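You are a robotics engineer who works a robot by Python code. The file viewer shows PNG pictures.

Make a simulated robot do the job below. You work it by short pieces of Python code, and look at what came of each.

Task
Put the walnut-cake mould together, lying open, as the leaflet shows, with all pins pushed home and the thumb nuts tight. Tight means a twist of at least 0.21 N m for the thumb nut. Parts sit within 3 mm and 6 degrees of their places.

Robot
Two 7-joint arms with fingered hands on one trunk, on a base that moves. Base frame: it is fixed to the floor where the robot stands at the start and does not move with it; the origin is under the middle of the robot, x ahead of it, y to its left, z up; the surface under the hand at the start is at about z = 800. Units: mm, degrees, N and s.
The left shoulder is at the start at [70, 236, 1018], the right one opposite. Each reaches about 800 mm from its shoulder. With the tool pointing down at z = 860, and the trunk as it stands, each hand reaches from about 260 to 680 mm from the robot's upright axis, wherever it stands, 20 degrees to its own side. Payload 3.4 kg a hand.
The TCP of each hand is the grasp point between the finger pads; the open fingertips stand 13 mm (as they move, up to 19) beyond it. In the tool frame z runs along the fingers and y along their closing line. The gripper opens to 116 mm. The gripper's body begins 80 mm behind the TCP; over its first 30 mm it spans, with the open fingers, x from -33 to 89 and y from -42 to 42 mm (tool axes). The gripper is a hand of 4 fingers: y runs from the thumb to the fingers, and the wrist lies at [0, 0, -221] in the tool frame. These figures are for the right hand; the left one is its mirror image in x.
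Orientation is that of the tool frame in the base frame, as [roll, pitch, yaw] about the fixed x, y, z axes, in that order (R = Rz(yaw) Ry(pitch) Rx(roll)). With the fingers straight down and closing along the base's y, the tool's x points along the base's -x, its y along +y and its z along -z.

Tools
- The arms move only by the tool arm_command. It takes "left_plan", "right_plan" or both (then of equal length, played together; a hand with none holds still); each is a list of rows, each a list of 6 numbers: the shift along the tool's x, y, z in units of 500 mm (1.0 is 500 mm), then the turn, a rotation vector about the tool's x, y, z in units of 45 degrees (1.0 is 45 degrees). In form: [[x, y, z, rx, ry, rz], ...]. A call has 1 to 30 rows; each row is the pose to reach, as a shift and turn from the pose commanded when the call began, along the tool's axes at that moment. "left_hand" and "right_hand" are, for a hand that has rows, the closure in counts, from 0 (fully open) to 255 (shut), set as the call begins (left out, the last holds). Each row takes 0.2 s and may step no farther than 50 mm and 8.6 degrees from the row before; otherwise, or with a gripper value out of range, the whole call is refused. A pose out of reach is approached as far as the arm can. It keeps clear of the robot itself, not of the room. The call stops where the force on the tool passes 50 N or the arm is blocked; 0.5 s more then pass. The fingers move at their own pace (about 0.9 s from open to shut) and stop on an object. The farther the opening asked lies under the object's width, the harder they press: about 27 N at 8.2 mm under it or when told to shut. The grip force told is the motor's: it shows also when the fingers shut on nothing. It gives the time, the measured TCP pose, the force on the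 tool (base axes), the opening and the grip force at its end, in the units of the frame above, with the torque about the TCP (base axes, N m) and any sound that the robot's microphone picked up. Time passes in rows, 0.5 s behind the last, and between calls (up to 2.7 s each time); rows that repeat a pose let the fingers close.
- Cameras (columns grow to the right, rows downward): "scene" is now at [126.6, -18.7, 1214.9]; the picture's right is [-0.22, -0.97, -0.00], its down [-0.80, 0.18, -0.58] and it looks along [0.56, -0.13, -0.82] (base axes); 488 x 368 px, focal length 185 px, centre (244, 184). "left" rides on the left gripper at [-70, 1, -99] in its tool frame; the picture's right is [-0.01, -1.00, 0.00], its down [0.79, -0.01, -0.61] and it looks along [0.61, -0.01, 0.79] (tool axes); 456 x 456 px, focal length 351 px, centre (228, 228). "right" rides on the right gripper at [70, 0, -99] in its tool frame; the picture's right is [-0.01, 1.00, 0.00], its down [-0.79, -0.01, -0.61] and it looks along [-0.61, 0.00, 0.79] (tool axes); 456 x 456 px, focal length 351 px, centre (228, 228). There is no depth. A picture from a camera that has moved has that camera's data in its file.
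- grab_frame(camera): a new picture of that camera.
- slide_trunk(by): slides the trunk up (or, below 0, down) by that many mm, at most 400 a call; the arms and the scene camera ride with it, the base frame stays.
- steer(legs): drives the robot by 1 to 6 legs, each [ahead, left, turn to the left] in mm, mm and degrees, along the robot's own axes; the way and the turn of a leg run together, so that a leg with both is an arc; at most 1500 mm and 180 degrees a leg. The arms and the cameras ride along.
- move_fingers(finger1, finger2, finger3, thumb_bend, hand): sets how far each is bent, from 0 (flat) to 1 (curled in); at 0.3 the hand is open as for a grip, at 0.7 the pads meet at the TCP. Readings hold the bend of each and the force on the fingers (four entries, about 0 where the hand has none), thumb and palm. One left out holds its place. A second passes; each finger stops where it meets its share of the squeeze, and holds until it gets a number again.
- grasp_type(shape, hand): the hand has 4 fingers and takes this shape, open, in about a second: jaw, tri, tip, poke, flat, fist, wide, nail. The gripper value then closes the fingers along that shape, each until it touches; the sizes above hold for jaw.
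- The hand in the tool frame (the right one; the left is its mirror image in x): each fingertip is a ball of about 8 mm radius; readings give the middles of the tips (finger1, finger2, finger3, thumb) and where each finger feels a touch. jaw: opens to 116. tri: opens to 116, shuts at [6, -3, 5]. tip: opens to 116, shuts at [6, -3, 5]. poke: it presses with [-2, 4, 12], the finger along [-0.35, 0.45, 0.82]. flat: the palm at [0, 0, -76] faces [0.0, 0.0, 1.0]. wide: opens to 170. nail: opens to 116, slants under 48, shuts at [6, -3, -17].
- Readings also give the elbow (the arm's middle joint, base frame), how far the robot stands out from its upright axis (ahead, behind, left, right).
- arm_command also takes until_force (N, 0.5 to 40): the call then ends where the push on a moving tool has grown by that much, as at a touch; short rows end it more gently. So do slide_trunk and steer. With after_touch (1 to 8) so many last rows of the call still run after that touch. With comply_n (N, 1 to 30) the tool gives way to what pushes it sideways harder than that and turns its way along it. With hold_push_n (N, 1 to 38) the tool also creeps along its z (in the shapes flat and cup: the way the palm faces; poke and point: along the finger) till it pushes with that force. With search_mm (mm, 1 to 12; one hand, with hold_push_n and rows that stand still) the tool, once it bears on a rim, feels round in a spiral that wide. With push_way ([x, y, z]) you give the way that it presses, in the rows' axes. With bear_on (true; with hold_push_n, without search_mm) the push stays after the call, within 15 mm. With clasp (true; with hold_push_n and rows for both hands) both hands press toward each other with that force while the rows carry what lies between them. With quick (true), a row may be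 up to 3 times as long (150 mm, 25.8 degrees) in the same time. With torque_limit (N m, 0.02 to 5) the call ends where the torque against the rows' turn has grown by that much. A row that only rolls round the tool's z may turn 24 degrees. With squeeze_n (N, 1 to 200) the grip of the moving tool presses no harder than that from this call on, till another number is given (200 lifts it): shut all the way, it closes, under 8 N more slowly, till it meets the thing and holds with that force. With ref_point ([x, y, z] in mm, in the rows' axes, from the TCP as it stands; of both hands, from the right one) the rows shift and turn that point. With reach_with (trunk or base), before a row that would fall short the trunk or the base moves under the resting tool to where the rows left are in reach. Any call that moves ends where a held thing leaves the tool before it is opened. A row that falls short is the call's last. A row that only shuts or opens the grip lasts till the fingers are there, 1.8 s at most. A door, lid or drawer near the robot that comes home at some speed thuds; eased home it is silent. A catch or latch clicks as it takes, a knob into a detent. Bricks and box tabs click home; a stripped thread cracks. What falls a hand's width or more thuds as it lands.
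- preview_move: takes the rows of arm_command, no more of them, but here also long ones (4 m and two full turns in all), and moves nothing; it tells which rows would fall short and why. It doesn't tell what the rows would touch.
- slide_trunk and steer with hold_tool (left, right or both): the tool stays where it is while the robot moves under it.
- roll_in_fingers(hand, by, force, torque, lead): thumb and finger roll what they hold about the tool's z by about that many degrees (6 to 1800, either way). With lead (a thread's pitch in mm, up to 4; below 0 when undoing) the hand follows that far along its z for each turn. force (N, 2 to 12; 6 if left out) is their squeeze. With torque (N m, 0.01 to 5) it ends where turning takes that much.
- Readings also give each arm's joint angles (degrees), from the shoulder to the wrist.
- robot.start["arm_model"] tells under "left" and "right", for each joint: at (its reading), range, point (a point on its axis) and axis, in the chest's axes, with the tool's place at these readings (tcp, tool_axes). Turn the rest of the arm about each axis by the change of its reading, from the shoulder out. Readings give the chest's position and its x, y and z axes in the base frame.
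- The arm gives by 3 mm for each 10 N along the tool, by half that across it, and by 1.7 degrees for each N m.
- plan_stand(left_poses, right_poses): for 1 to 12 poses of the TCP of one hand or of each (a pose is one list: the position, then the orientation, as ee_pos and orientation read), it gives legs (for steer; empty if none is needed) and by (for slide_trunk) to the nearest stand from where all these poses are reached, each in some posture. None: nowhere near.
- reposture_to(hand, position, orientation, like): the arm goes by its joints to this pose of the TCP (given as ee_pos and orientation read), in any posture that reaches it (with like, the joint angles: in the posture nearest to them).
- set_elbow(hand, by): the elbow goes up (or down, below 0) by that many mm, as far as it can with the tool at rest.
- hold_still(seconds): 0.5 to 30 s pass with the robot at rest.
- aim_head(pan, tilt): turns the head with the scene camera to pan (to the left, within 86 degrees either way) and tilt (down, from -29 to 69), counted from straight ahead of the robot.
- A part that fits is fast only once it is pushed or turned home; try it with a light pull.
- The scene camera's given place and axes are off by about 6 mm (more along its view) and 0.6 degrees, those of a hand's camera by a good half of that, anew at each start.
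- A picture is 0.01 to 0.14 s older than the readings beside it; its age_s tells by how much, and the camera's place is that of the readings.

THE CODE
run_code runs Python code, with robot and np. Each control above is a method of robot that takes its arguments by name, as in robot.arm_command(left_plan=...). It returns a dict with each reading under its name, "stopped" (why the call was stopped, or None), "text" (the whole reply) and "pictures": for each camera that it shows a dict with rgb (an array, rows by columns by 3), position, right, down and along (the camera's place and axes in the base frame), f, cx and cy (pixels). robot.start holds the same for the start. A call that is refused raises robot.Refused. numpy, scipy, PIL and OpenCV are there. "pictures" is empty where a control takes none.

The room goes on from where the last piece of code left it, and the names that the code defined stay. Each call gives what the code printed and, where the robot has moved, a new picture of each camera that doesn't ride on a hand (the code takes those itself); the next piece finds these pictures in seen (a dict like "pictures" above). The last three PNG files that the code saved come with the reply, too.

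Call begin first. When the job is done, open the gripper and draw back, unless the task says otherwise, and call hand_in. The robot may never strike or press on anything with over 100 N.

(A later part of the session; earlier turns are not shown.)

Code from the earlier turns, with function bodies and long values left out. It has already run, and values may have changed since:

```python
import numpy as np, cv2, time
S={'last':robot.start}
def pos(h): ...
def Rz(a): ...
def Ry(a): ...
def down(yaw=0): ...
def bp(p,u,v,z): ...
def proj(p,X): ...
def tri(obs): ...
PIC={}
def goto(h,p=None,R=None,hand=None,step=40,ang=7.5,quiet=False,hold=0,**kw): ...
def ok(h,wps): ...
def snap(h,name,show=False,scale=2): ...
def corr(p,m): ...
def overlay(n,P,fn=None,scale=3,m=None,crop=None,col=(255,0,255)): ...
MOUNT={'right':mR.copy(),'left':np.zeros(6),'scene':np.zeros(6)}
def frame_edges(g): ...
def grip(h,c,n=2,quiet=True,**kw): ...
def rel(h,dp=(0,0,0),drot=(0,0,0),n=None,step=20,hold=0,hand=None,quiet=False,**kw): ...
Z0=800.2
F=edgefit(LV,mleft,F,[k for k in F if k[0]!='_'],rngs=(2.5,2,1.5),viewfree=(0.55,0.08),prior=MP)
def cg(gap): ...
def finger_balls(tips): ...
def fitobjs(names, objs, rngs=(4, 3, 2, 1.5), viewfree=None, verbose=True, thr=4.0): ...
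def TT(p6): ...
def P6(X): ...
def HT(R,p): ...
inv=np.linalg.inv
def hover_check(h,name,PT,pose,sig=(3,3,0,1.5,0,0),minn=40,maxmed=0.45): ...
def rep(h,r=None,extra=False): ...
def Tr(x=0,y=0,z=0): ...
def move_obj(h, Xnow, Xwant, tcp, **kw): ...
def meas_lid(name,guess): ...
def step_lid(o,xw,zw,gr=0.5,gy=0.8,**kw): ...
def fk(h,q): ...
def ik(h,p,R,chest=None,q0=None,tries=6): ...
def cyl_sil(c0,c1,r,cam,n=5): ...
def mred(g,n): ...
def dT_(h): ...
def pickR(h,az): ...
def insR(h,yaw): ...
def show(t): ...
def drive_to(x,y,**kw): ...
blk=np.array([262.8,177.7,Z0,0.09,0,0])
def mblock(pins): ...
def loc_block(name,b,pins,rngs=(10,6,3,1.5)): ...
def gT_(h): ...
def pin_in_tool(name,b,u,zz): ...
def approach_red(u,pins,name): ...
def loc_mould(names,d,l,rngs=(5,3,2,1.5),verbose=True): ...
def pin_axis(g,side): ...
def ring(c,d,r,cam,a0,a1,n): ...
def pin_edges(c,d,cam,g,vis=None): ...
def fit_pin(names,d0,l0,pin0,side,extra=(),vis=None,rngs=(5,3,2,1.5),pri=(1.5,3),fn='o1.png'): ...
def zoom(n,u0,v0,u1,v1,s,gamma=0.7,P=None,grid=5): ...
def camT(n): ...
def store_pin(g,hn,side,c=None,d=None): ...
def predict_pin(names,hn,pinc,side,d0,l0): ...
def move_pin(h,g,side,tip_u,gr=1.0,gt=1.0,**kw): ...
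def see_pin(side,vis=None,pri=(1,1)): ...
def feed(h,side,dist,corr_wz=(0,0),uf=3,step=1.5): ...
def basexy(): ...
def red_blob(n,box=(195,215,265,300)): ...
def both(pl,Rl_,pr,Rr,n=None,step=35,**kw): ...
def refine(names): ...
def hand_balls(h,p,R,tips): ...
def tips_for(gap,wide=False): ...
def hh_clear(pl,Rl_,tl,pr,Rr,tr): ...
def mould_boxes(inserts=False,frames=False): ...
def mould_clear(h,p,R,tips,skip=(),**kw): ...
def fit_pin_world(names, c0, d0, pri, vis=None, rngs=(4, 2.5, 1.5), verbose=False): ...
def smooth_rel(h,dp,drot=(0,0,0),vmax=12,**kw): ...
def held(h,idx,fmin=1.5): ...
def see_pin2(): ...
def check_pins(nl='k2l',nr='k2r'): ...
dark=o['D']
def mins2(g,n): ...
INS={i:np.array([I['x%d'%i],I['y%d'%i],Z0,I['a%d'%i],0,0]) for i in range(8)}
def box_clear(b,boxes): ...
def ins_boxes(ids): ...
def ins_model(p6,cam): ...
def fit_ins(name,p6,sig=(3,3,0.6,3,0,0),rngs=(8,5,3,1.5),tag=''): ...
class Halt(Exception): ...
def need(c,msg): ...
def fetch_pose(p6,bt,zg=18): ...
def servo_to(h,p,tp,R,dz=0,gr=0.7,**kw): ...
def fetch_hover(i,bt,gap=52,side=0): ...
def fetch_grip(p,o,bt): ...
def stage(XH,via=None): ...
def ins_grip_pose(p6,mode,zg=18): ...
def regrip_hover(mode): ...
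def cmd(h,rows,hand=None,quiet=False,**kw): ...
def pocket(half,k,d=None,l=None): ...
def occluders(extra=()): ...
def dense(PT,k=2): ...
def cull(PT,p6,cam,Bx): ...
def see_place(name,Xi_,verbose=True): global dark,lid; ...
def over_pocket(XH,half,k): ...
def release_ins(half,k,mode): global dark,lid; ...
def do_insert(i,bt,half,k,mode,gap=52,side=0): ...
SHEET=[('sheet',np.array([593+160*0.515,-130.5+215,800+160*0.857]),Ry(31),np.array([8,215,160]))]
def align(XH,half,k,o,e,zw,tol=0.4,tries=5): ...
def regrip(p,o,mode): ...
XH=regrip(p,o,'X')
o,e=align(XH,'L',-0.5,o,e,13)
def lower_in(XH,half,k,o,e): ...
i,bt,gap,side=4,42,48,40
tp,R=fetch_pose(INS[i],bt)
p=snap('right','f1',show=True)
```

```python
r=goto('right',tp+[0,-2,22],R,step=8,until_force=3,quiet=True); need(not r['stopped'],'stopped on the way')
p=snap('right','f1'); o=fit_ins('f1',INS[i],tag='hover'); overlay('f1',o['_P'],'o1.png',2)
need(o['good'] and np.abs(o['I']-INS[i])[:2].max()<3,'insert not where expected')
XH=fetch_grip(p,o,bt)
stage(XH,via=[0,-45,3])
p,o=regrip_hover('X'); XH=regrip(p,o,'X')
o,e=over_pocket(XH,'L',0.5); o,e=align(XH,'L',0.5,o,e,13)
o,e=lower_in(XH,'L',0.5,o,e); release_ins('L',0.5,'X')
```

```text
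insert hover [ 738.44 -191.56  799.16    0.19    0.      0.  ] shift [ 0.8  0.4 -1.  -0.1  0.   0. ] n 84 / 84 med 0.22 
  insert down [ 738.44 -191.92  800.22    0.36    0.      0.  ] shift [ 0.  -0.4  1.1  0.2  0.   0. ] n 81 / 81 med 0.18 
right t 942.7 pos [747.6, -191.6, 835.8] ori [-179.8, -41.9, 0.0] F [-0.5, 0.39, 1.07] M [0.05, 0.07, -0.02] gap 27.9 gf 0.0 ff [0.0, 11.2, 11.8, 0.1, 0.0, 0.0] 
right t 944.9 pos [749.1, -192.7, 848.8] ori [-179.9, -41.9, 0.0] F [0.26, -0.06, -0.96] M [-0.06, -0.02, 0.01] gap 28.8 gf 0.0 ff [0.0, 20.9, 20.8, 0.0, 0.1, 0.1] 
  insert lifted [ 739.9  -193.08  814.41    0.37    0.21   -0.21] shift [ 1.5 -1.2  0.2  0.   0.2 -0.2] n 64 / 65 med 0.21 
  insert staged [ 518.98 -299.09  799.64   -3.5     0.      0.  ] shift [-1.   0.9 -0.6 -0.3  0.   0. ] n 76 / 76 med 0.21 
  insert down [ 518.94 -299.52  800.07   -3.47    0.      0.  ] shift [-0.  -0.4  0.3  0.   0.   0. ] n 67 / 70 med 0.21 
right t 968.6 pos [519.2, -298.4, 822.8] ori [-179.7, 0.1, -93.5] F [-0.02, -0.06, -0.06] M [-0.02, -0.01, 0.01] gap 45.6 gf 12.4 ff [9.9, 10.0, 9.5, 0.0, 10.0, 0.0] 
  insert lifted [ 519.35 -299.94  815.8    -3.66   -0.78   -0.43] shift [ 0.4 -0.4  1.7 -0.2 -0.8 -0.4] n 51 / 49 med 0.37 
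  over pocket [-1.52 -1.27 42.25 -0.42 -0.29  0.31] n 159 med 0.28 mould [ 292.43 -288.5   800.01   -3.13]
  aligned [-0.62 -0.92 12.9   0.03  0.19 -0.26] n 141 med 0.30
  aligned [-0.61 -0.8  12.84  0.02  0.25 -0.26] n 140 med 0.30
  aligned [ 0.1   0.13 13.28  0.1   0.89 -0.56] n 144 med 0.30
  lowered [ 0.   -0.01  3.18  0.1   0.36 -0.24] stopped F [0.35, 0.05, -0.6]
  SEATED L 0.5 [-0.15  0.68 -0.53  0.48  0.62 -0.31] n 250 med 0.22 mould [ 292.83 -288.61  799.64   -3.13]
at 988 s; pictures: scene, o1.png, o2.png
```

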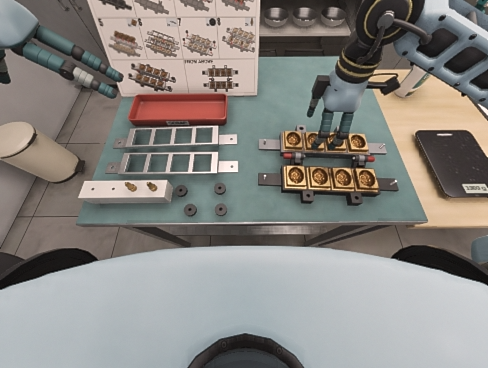

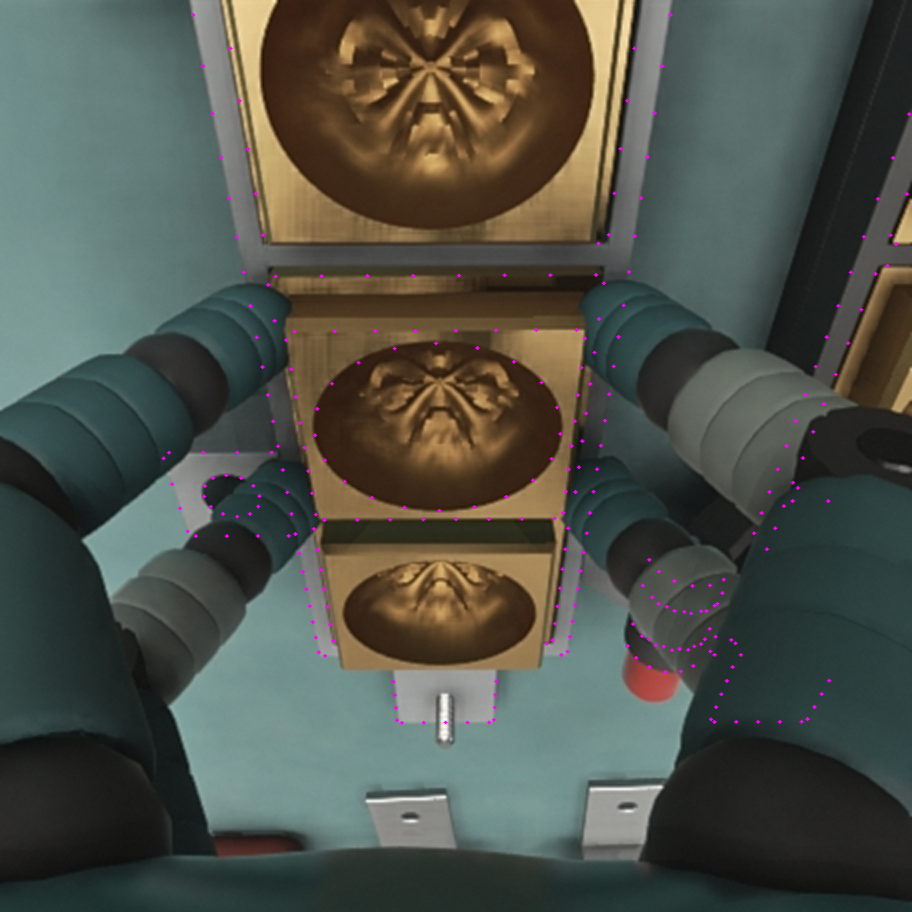

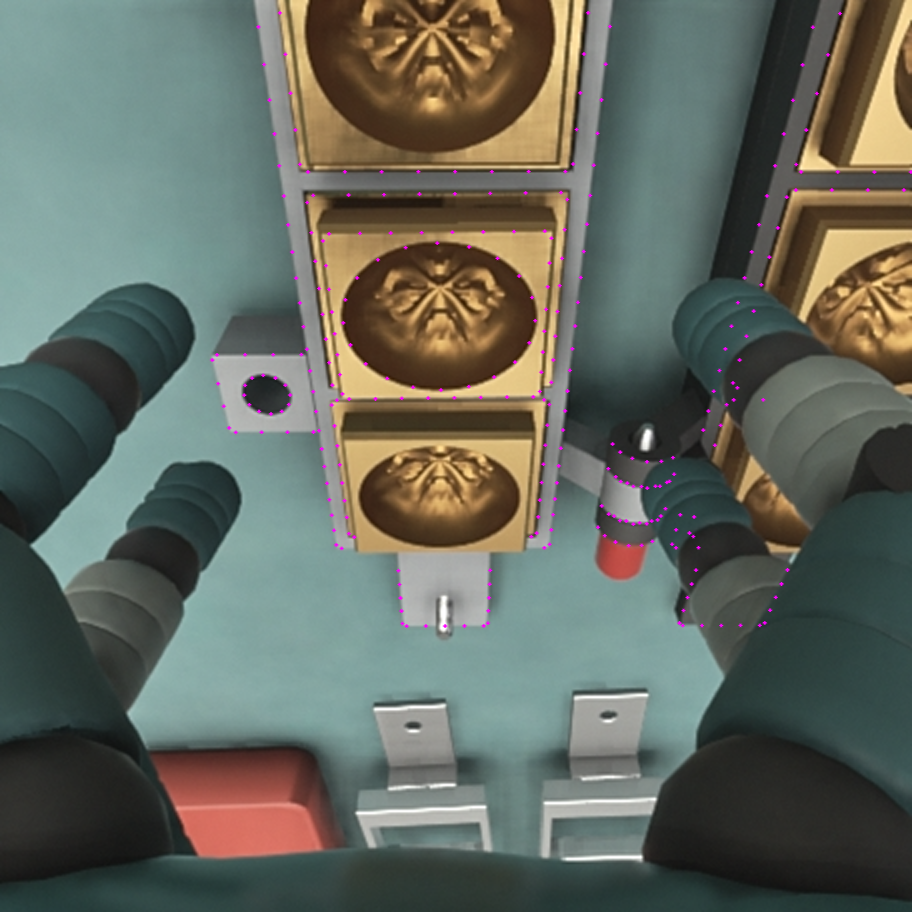

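View /workdir/runs/start0/leaf3.png

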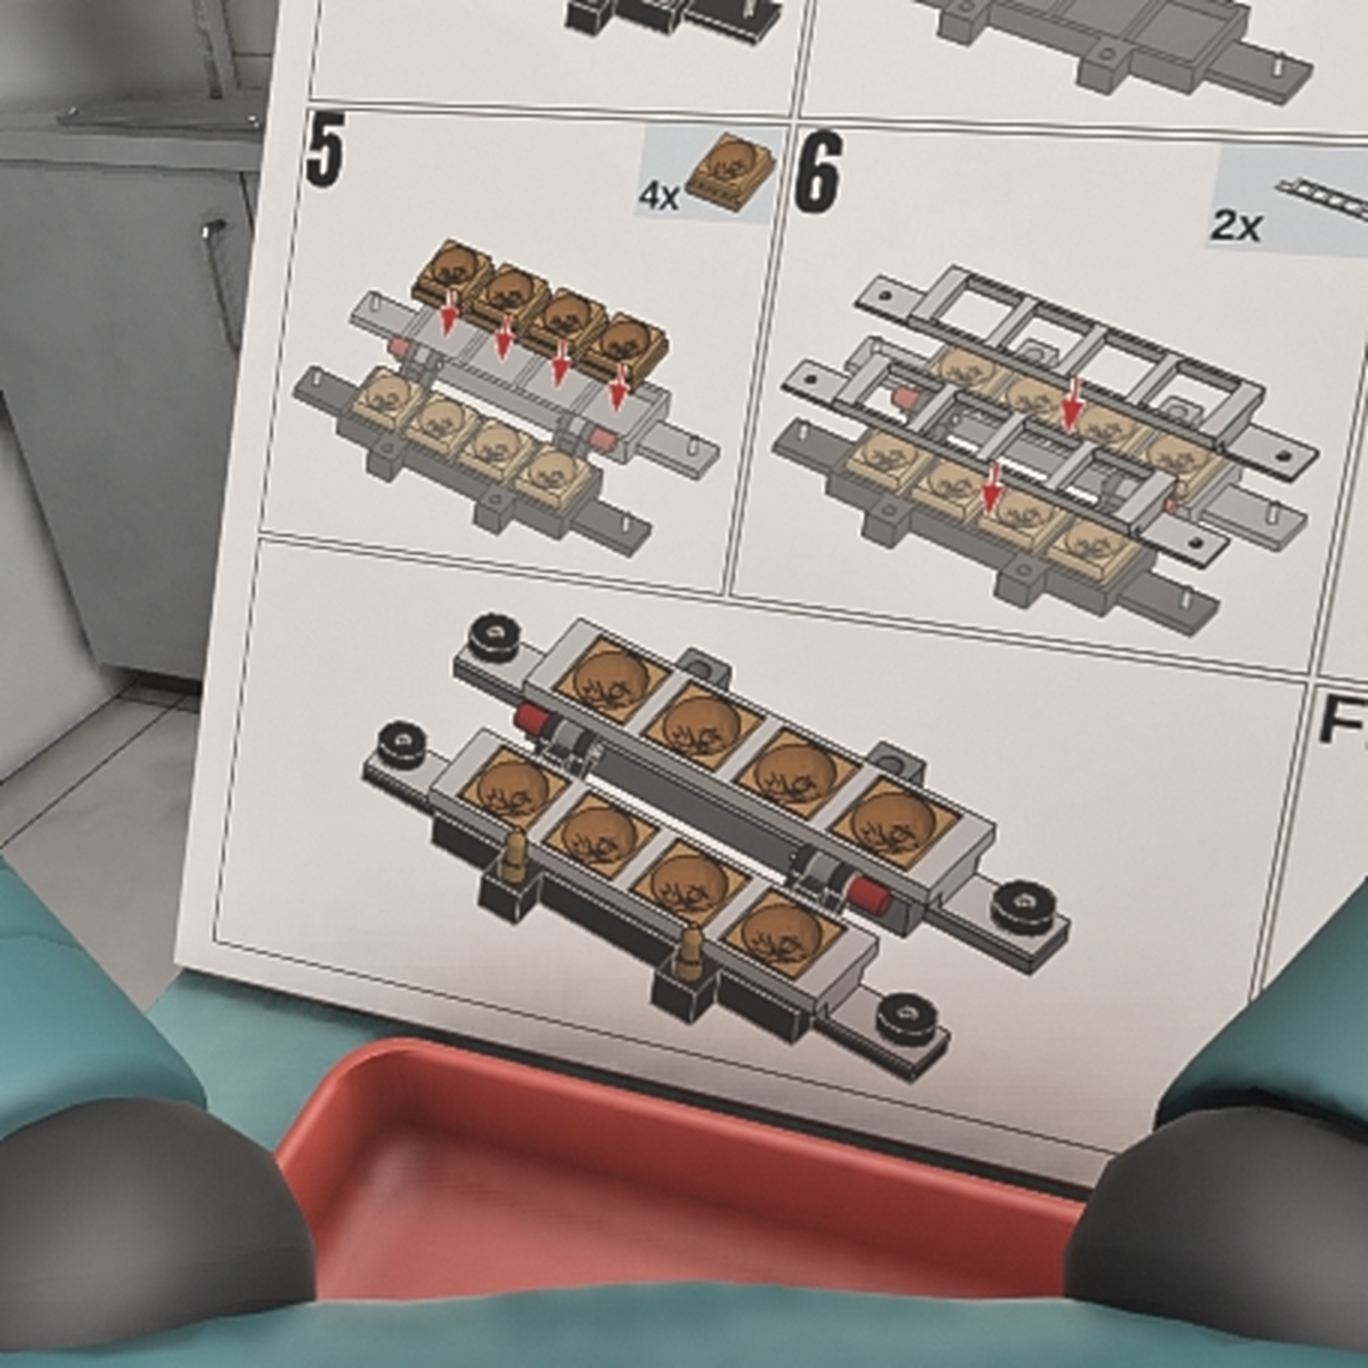

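View /workdir/runs/start0/leaf4.png

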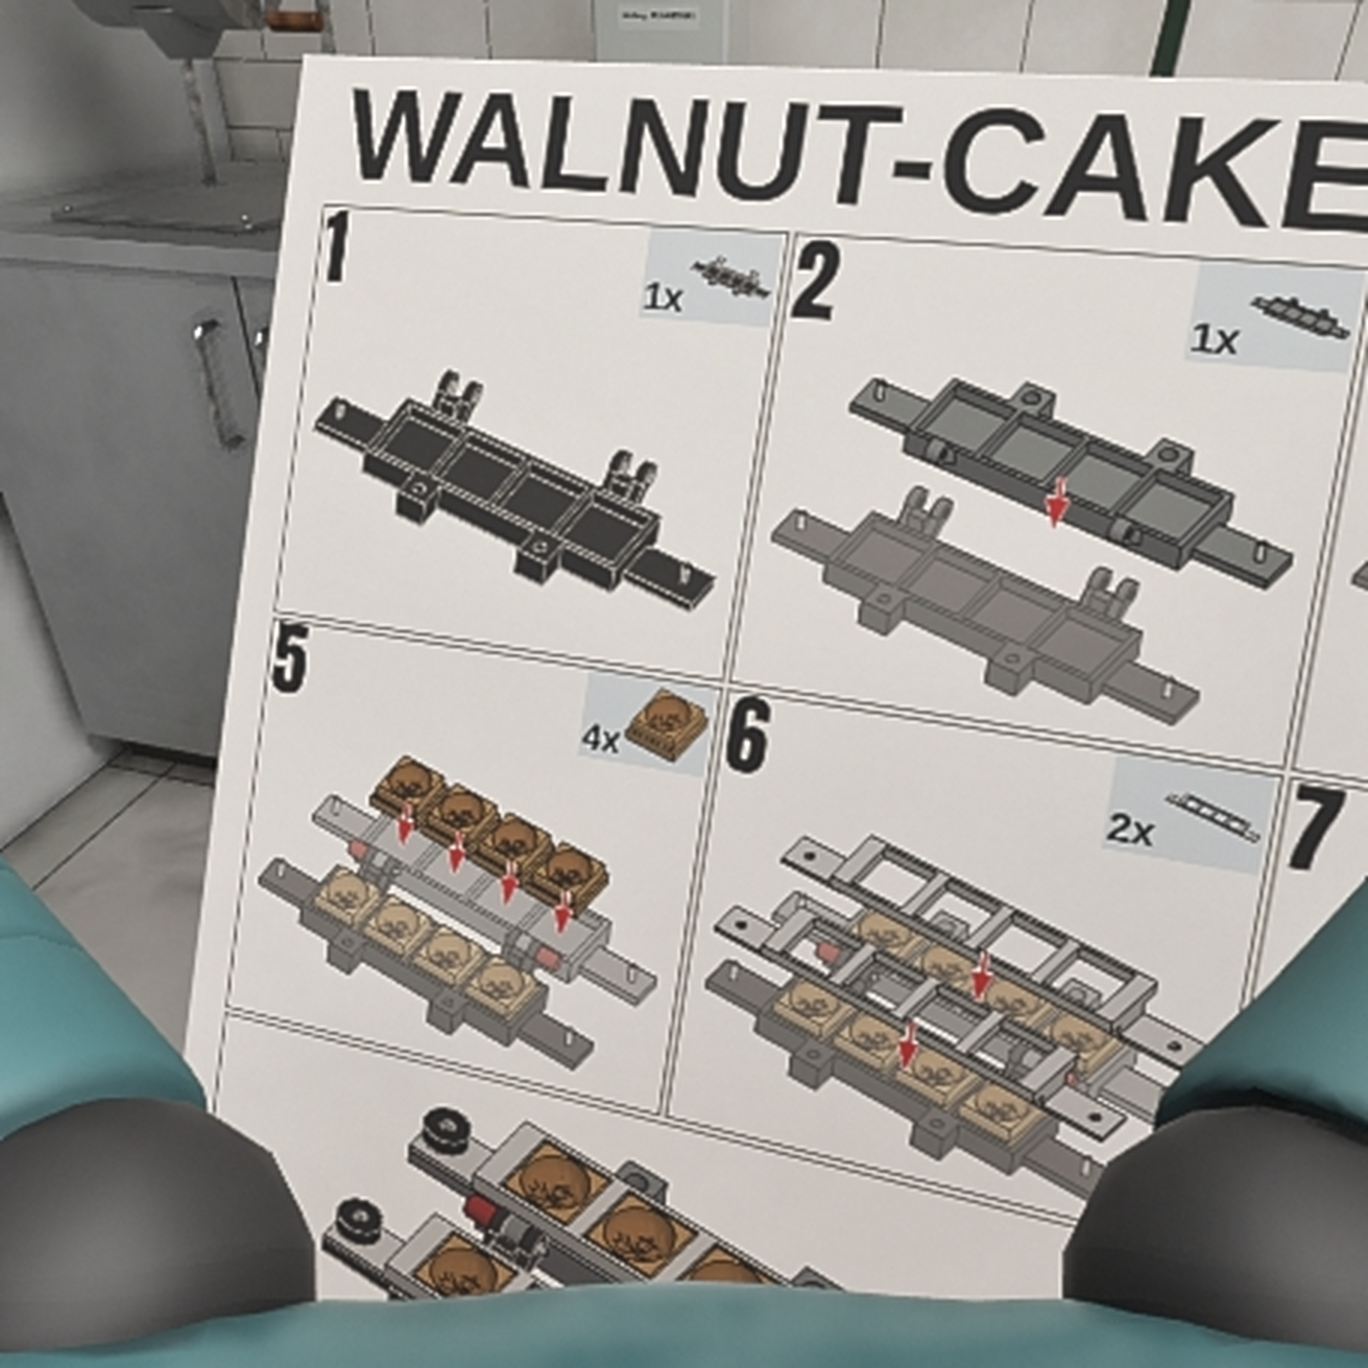

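View /workdir/runs/start0/leaf2.png

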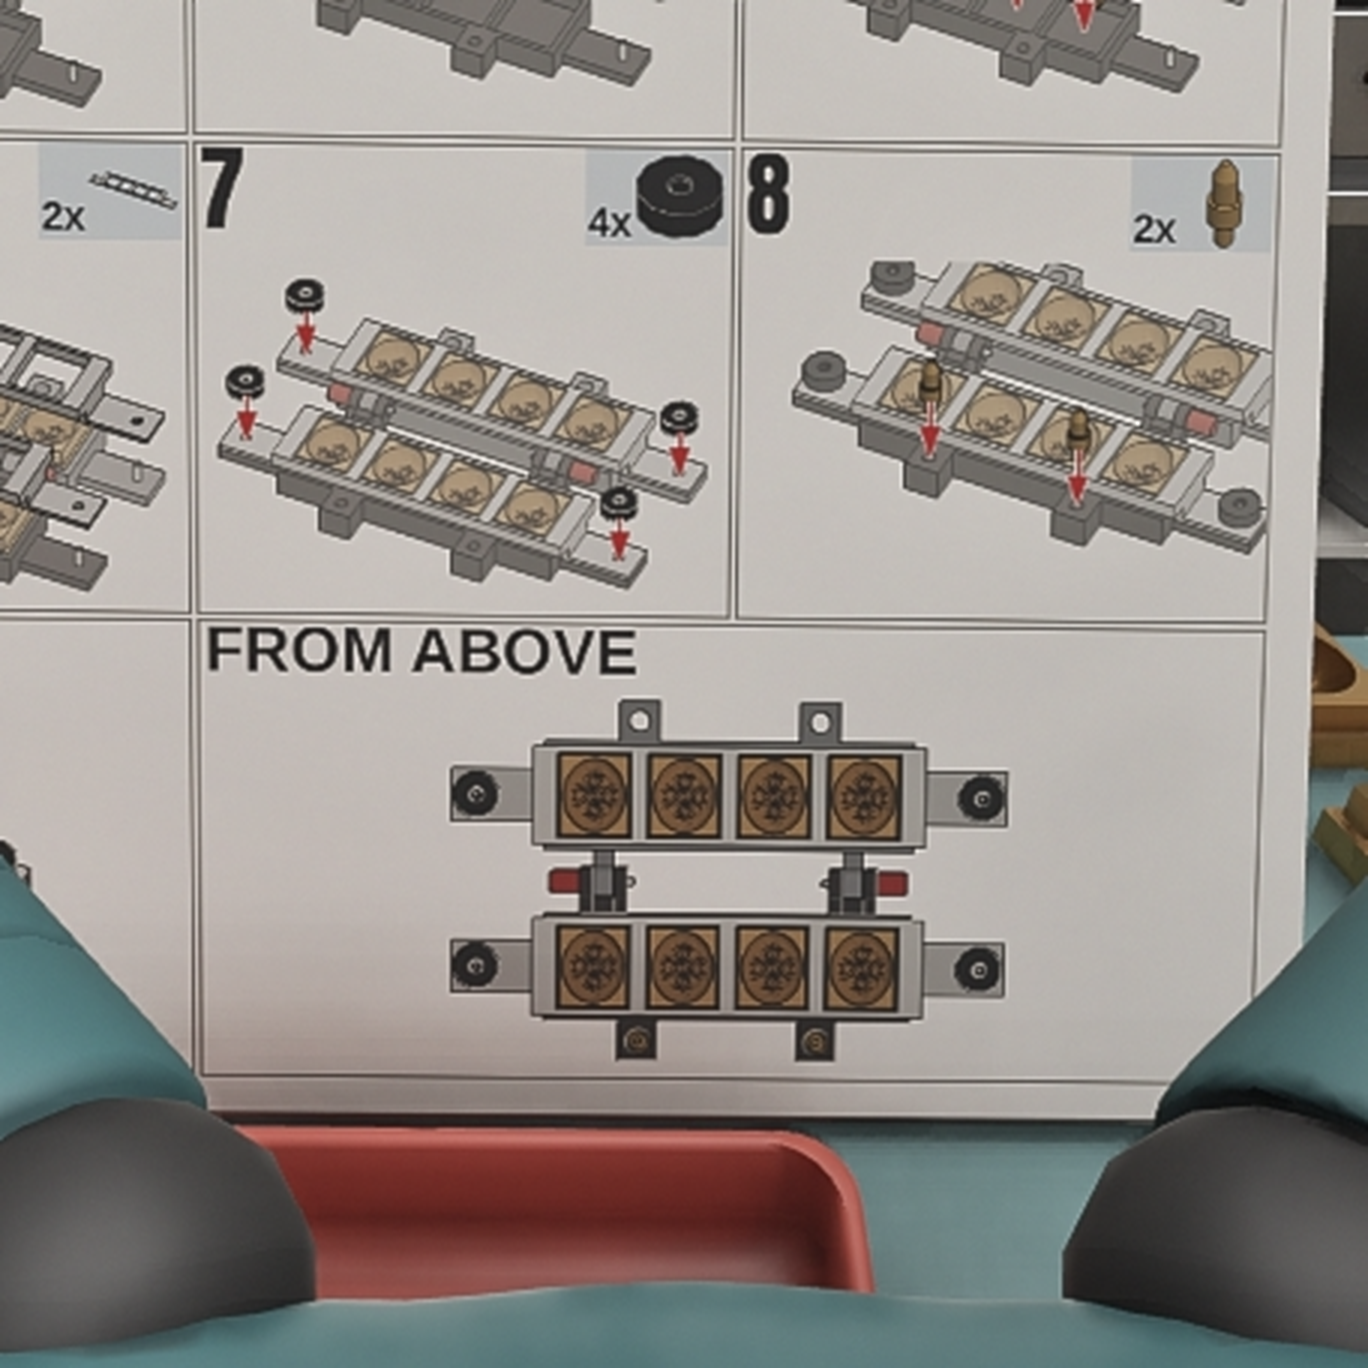

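```python
goto('right',[380,-230,930],down(90),quiet=True)
drive_to(-70,-88); drive_to(-70,80)
print(pos('right'),pos('left'),S['last']['right_joint angles'])
PTF=frame_edges(F)
FR=[np.array([F['f0x'],F['f0y'],Z0,F['f0a'],0,0]),np.array([F['f1x'],F['f1y'],Z0,F['f1a'],0,0])]
for f in FR:
    print(ok('right',[(f[:3]+[0,0,90],down(90+f[3])),(f[:3]+[0,0,25],down(90+f[3]))]))
print(finger_balls(tips_for(64))[:14].round(1))
print(blk)
```

```text
base [-70.1, -84.2, 0.1] stands [475.0, 263.0, 552.0, 479.0] None
base [-67.8, 83.0, 0.1] stands [477.0, 263.0, 553.0, 478.0] None
[323.7 -59.4 932.6] [313.3 381.8 997.4] [98.4, 45.9, -76.6, 116.2, -75.7, 104.4, 72.7]
every row is in reach
every row is in reach
[[ 19.   40.    5.    8. ]
 [ 19.   40.7   2.8   8.1]
 [ 19.   41.4   0.7   8.1]
 [ 19.   42.1  -1.5   8.2]
 [ 19.   42.8  -3.6   8.3]
 [ 19.   43.5  -5.8   8.4]
 [ 19.   44.2  -8.    8.4]
 [ 19.   44.9 -10.1   8.5]
 [ 19.   44.9 -10.1   8.5]
 [ 19.   47.1 -12.9   8.9]
 [ 19.   49.3 -15.7   9.4]
 [ 19.   51.6 -18.5   9.8]
 [ 19.   53.8 -21.3  10.2]
 [ 19.   56.  -24.1  10.6]]
[262.8  177.7  800.2    0.09   0.     0.  ]
at 992 s; pictures: scene
```

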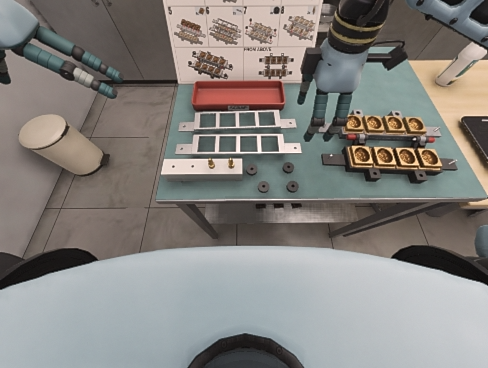

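```python
f=FR[1]
goto('right',f[:3]+[0,0,100],down(90+f[3]),hand=cg(70),quiet=True)
p=snap('right','F1a')
goto('right',f[:3]+[0,0,62],down(90+f[3]),quiet=True,step=15)
p=snap('right','F1b')
o=fitobjs(['F1a','F1b'],{'A':(PTF,FR[0],(3,3,0,1.5,0,0)),'B':(PTF,FR[1],(3,3,0,1.5,0,0))},rngs=(6,4,2.5,1.5),viewfree=(0.45,0.07))
overlay('F1a',o['_P'],'o1.png',2.5); overlay('F1b',o['_P'],'o2.png',2.5); rep('right'); print(S['last']['right_joint angles'])
```

```text
fit n 496 med 0.15 {'A': [338.42, 95.8, 800.2, 0.13, 0.0, 0.0], 'B': [419.95, 98.64, 800.2, 1.89, 0.0, 0.0]}
right t 996.4 pos [419.2, 95.6, 860.1] ori [-180.0, 0.0, -87.8] F [-0.24, -0.21, -0.19] M [0.04, 0.02, 0.0] gap 69.1 gf 0.1 ff [0.1, 0.1, 0.0, 0.0, 0.0, 0.0] 
[93.5, 9.8, -85.6, 77.1, -87.9, 95.5, 65.3]
at 996 s; pictures: scene, o1.png, o2.png
```

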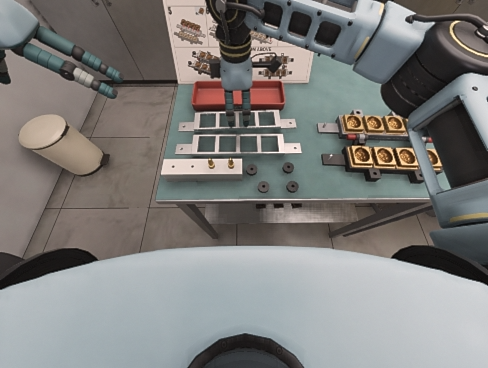

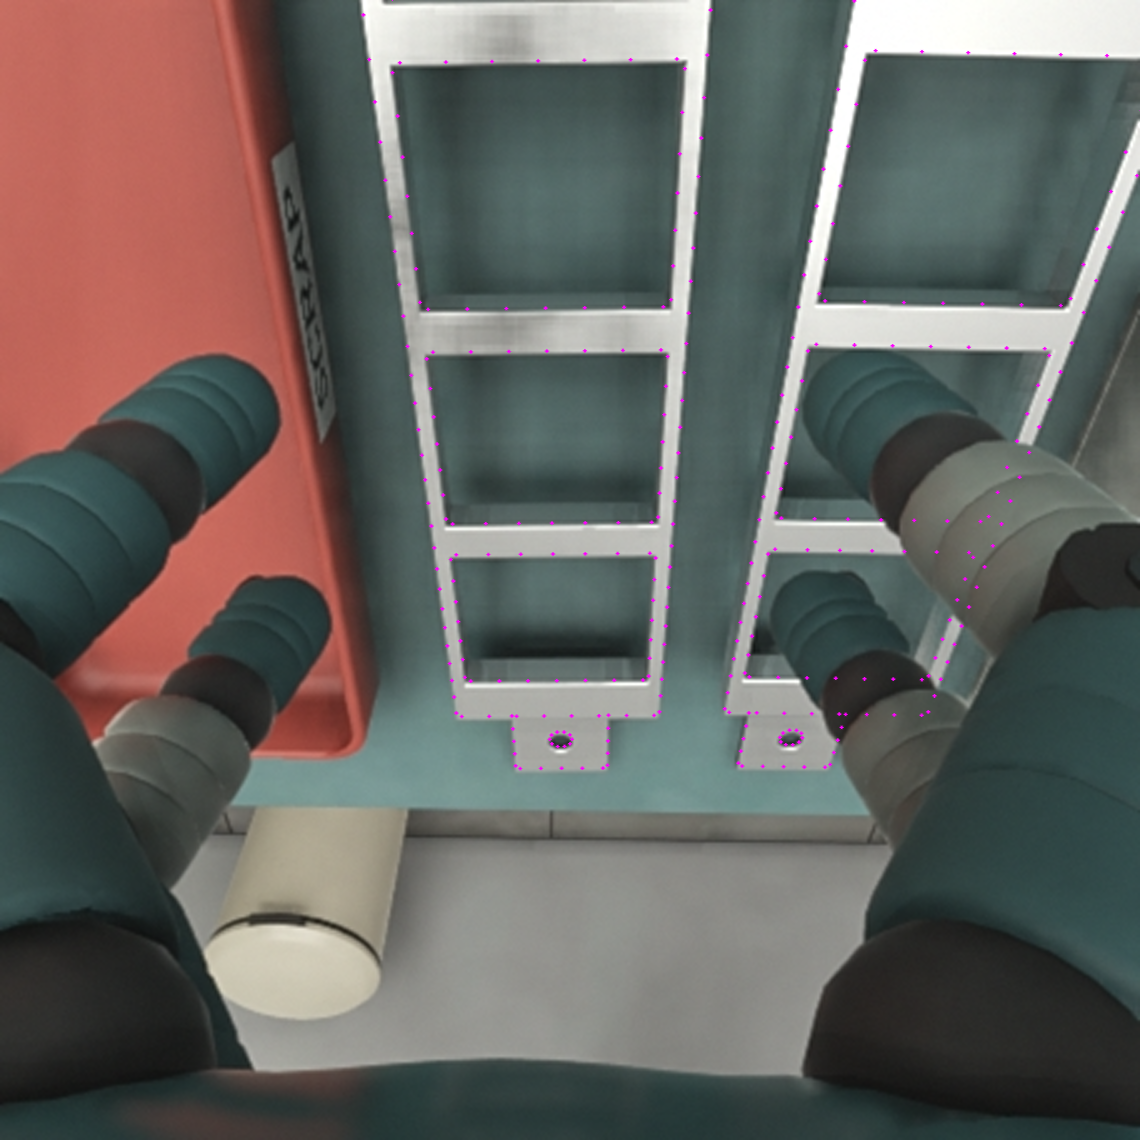

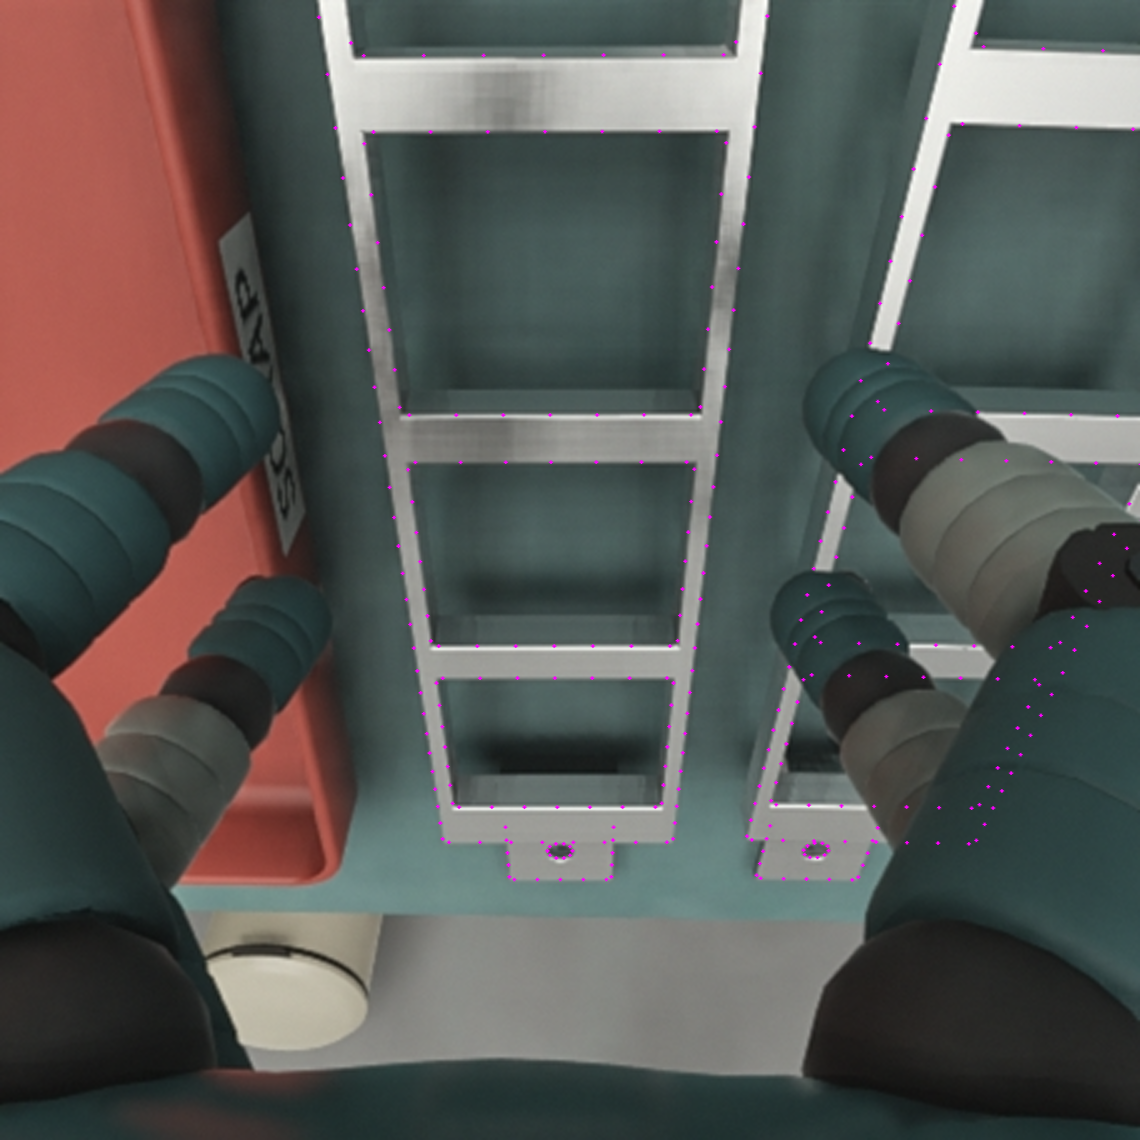

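```python
FR=[o['A'].copy(),o['B'].copy()]
qa=corr(PIC['F1a'],MOUNT['right']); qb=corr(PIC['F1b'],MOUNT['right'])
print('label c1',tri([(qa,322/2.5,441/2.5),(qb,287/2.5,553/2.5)]))
print('label c2',tri([(qa,293/2.5,141/2.5),(qb,247/2.5,214/2.5)]))
print('label c3',tri([(qa,272/2.5,154/2.5),(qb,219/2.5,238/2.5)]))
print('rim',tri([(qa,360/2.5,748/2.5),(qb,333/2.5,875/2.5)]))
for z in (825,830,835,840):
    print(z,bp(qa,232/2.5,0,z),bp(qb,146/2.5,0,z),bp(qa,318/2.5,450/2.5,z),bp(qb,280/2.5,560/2.5,z))
zoom_im=overlay('F1b',None,'o1.png',6,crop=(130,130,330,370))
```

```text
label c1 (array([472.97, 129.97, 816.97]), [array([0.2, 0. ]), array([-0.2, -0. ])])
label c2 (array([471.6 ,  66.76, 806.9 ]), [array([-0.1, -0.1]), array([0.1, 0.1])])
label c3 (array([471.25,  65.8 , 822.61]), [array([0.2, 0.2]), array([-0.3, -0.2])])
rim (array([474.86, 228.91, 825.89]), [array([-0.1, -0. ]), array([0.1, 0. ])])
825 [472.83  41.33 825.  ] [473.25  35.13 825.  ] [471.82 127.7  825.  ] [471.45 125.67 825.  ]
830 [471.2   40.87 830.  ] [471.23  34.66 830.  ] [470.22 124.76 830.  ] [469.49 121.84 830.  ]
835 [469.57  40.41 835.  ] [469.2   34.19 835.  ] [468.62 121.83 835.  ] [467.53 118.   835.  ]
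840 [467.94  39.95 840.  ] [467.18  33.72 840.  ] [467.02 118.9  840.  ] [465.57 114.17 840.  ]
at 996 s; pictures: o1.png
```

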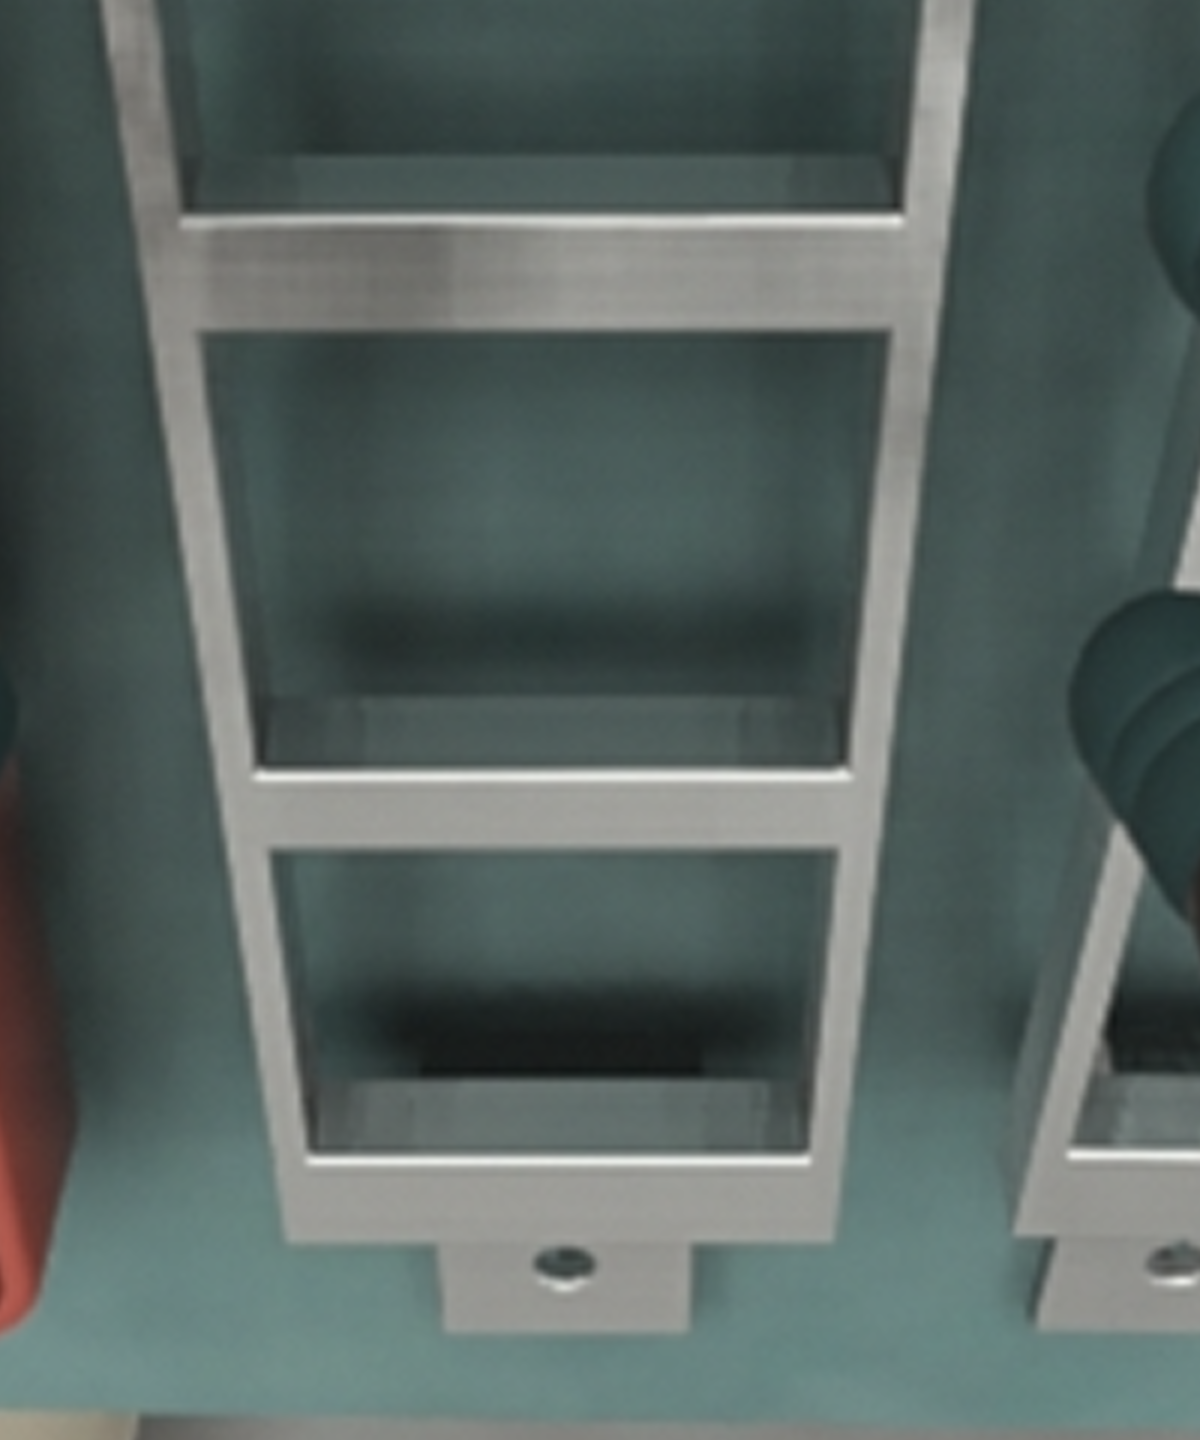

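```python
Xf=TT(FR[1])
for u,v in ((49.3,130+695/6),(103.3,130+1078/6),(-4.7,390/2.5)):
    zs=np.arange(5,24,0.1); vv=[proj(qb,(Xf@[0,u,z,1])[:3])[1] for z in zs]; print('bar bottom z',zs[np.argmin(np.abs(np.array(vv)-v))])
TRAY=('tray',np.array([471+55,98,813.5]),np.eye(3),np.array([55,132,14]))
BLK=('block',np.array([262.8,177.7,819.3]),np.eye(3),np.array([20.2,92.7,19.4]))
GP=[('gpin%d'%i,np.array([263,y,853]),np.eye(3),np.array([6.5,6.5,16])) for i,y in enumerate((110.2,155.2))]
def frame_box(n,f): return (n,f[:3]+[0,0,17],Rz(f[3]),np.array([29.6,117.8,6]))
for gap in (62,64,66):
    for zg in (19,20,21):
        b=hand_balls('right',FR[1][:3]+[0,0,zg+4.8],down(90+FR[1][3]),tips_for(gap))
        print(gap,zg,box_clear(b,[TRAY,frame_box('f0',FR[0]),frame_box('f1',FR[1])]))
for du in (0,-20,-30,-40):
    b=hand_balls('right',FR[0][:3]+[0,du,20+4.8],down(90),tips_for(64))
    print(du,box_clear(b,[BLK]+GP))
```

```text
bar bottom z 12.999999999999972
bar bottom z 12.899999999999972
bar bottom z 13.49999999999997
62 19 {'tray': -0.3, 'f0': 2.1, 'f1': 1.4}
62 20 {'tray': 0.1, 'f0': 2.5, 'f1': 1.4}
62 21 {'tray': 0.5, 'f0': 2.8, 'f1': 1.4}
64 19 {'tray': -1.0, 'f0': 1.3, 'f1': 2.4}
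64 20 {'tray': -0.6, 'f0': 1.6, 'f1': 2.4}
64 21 {'tray': -0.3, 'f0': 2.0, 'f1': 2.4}
66 19 {'tray': -1.8, 'f0': 0.5, 'f1': 3.4}
66 20 {'tray': -1.4, 'f0': 0.8, 'f1': 3.4}
66 21 {'tray': -1.1, 'f0': 1.2, 'f1': 3.4}
0 {'block': -3.6, 'gpin0': -3.1}
-20 {'block': -3.6, 'gpin0': 0.8}
-30 {'block': -3.6, 'gpin0': 9.2}
-40 {'block': 2.1}
at 996 s; pictures: none, as the robot has not moved
```

```python
def fit_frame(name,p6,sig=(3,3,1.0,1.5,0,0),rngs=(6,4,2.5,1.5),tag=''):
    p=PIC[name]; cam=corr(p,MOUNT[p['cam']])['position']; X=TT(p6)
    PT=cull(PTF,p6,cam,[((X@[0,s*110.5,17.4,1])[:3],X[:3,:3],(30.5,8,5.4)) for s in (-1,1)])
    o=fitobjs([name],{'F':(PT,p6,sig)},rngs=rngs,verbose=False)
    uv=proj(corr(p,MOUNT[p['cam']]),o['_P']); ins=(uv>3).all(1)&(uv<452).all(1)
    vis=p['mask'][uv[ins,1].astype(int),uv[ins,0].astype(int)].sum()
    o['good']=o['_n']>=40 and o['_med']<0.4 and o['_n']>=0.7*vis
    print('  frame',tag,o['F'],'shift',(o['F']-p6).round(1),'n',o['_n'],'/',vis,'med %.2f'%o['_med'],'' if o['good'] else 'BAD')
    return o
def frame_grip_pose(p6,du=0,zg=20.3):
    return (TT(p6)@[0,du,zg+4.8,1])[:3],down(90+p6[3])
def frame_approach(f,du=0,gap=62.5,dx=0):
    tp,R=frame_grip_pose(f,du)
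    r=goto('right',tp+[dx,0,15],R,hand=cg(gap),step=8,until_force=3,quiet=True); need(not r['stopped'],'touch')
    for k in range(5):
        p=snap('right','F2'); o=fit_frame('F2',f,tag='hover'); need(o['good'],'bad fit')
        tp,R=frame_grip_pose(o['F'],du); e=tp+[dx,0,15]-p['tcp']; print('   e',e)
        if abs(e[0])<0.5 and abs(e[1])<1.5: break
        rel('right',e*0.65,quiet=True,until_force=3)
    r=rel('right',[0.5*e[0],0.5*e[1],e[2]-15],n=8,until_force=3,quiet=True)
    p=snap('right','F2'); o=fit_frame('F2',f,tag='down'); tp,R=frame_grip_pose(o['F'],du); print('   e',tp-p['tcp'],r['stopped']); rep('right')
    overlay('F2',o['_P'],'o1.png',2.5); return p,o
p,o=frame_approach(FR[1],dx=-0.3)
```

```text
frame hover [420.38  97.99 799.8    1.93   0.     0.  ] shift [ 0.4 -0.6 -0.4  0.   0.   0. ] n 168 / 172 med 0.26 
   e [-1.36  0.59 -0.35]
  frame hover [420.42  97.9  799.78   1.93   0.     0.  ] shift [ 0.5 -0.7 -0.4  0.   0.   0. ] n 168 / 172 med 0.27 
   e [-1.37  0.6  -0.37]
  frame hover [419.65  98.56 799.74   1.91   0.     0.  ] shift [-0.3 -0.1 -0.5  0.   0.   0. ] n 170 / 172 med 0.27 
   e [ 0.52  0.66 -0.33]
  frame hover [419.91  98.35 800.28   1.92   0.     0.  ] shift [-0.  -0.3  0.1  0.   0.   0. ] n 168 / 170 med 0.22 
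   e [-0.53 -0.27  0.24]
  frame hover [419.26  98.44 800.17   1.91   0.     0.  ] shift [-0.7 -0.2 -0.   0.   0.   0. ] n 168 / 170 med 0.19 
   e [ 0.47 -0.24 -0.25]
  frame down [419.52  98.52 799.91   1.89   0.     0.  ] shift [-0.4 -0.1 -0.3 -0.   0.   0. ] n 157 / 160 med 0.21 
   e [-0.3   0.42 -0.6 ] None
right t 1005.7 pos [420.5, 98.5, 825.7] ori [-180.0, 0.0, -87.8] F [-0.24, -0.08, 0.15] M [-0.01, -0.03, 0.03] gap 61.5 gf 0.0 ff [0.0, 0.0, 0.1, 0.0, 0.0, 0.1]
at 1006 s; pictures: scene, o1.png
```

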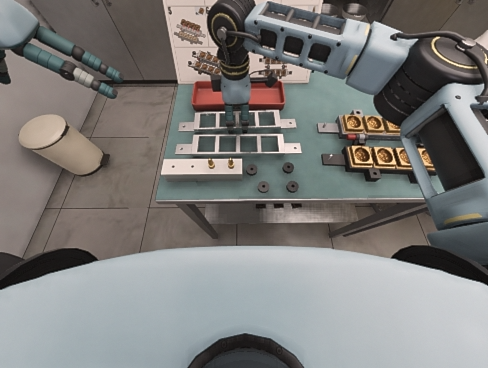

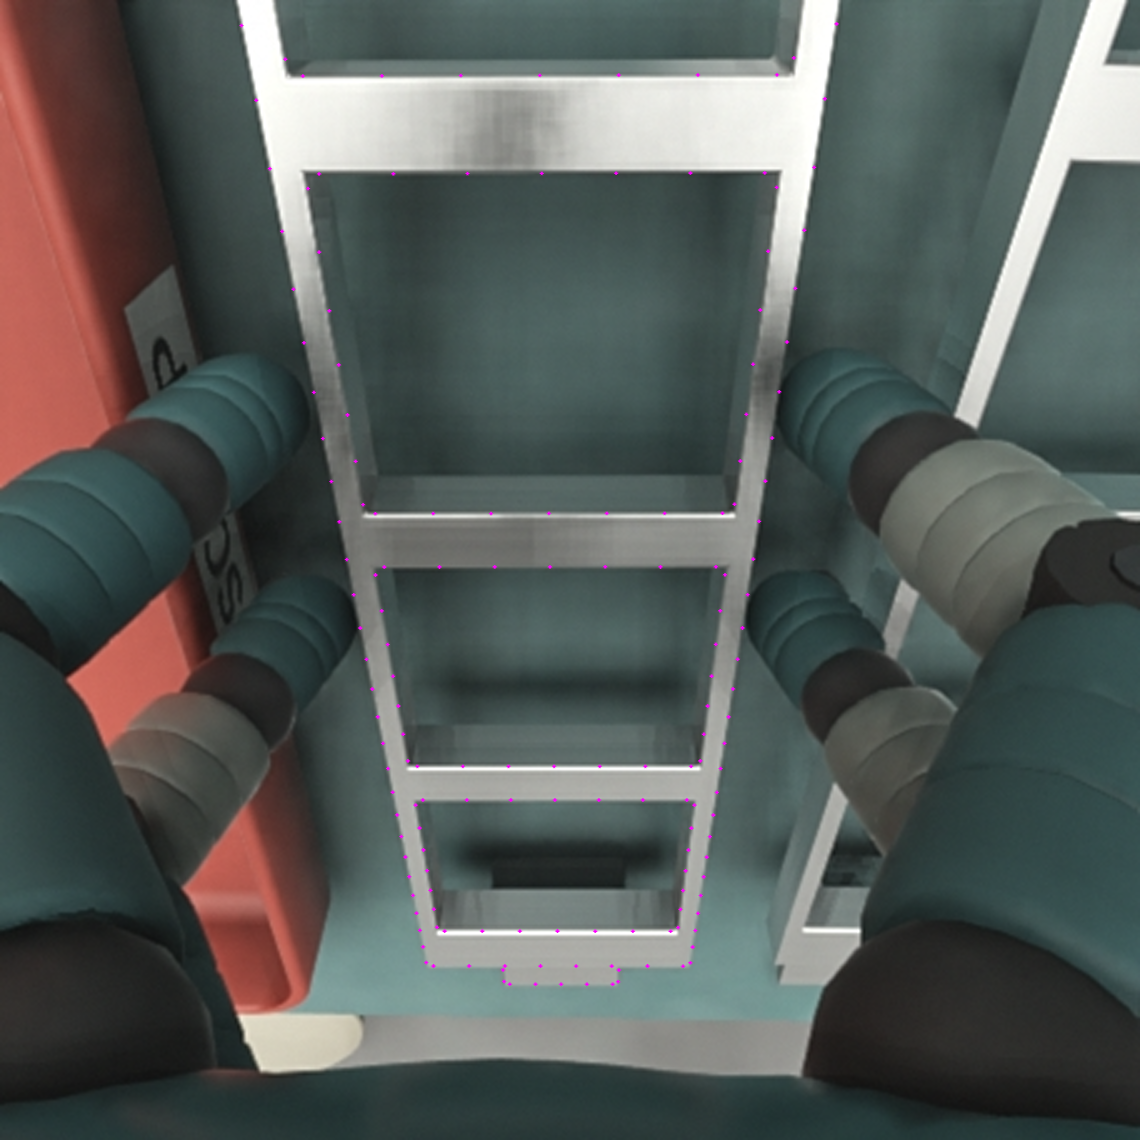

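```python
rel('right',[0,0,-1.2],quiet=True,until_force=3)
r=grip('right',cg(46),6,quiet=False,squeeze_n=18); need(held('right',(0,1,2,4),5),'no grip')
smooth_rel('right',[0,0,12],vmax=4,quiet=True)
p=snap('right','F3'); rep('right'); o=fit_frame('F3',o['F']+[0,0,12,0,0,0],sig=(2,2,2,1,1,1),tag='lifted'); overlay('F3',o['_P'],'o1.png',2.5)
XH=inv(HT(p['R'],p['tcp']))@TT(o['F']); print(P6(inv(XH)))
```

```text
right t 1008.3 pos [420.4, 97.5, 822.8] ori [-180.0, 0.0, -87.8] F [-0.04, 0.02, -0.03] M [0.04, -0.01, 0.0] gap 52.7 gf 17.9 ff [16.0, 15.6, 15.6, 0.0, 16.3, 0.1] 
right t 1010.3 pos [419.5, 100.3, 835.2] ori [-180.0, 0.0, -87.8] F [0.04, 0.2, -1.93] M [0.02, -0.01, 0.01] gap 52.7 gf 17.9 ff [16.0, 15.8, 15.6, 0.0, 16.3, 0.0] 
  frame lifted [420.03  99.21 811.4    1.94  -0.11  -0.12] shift [ 0.5  0.7 -0.5  0.1 -0.1 -0.1] n 144 / 148 med 0.19 
[  0.49   0.24  23.47 -89.71 179.89   0.1 ]
at 1010 s; pictures: scene, o1.png
```

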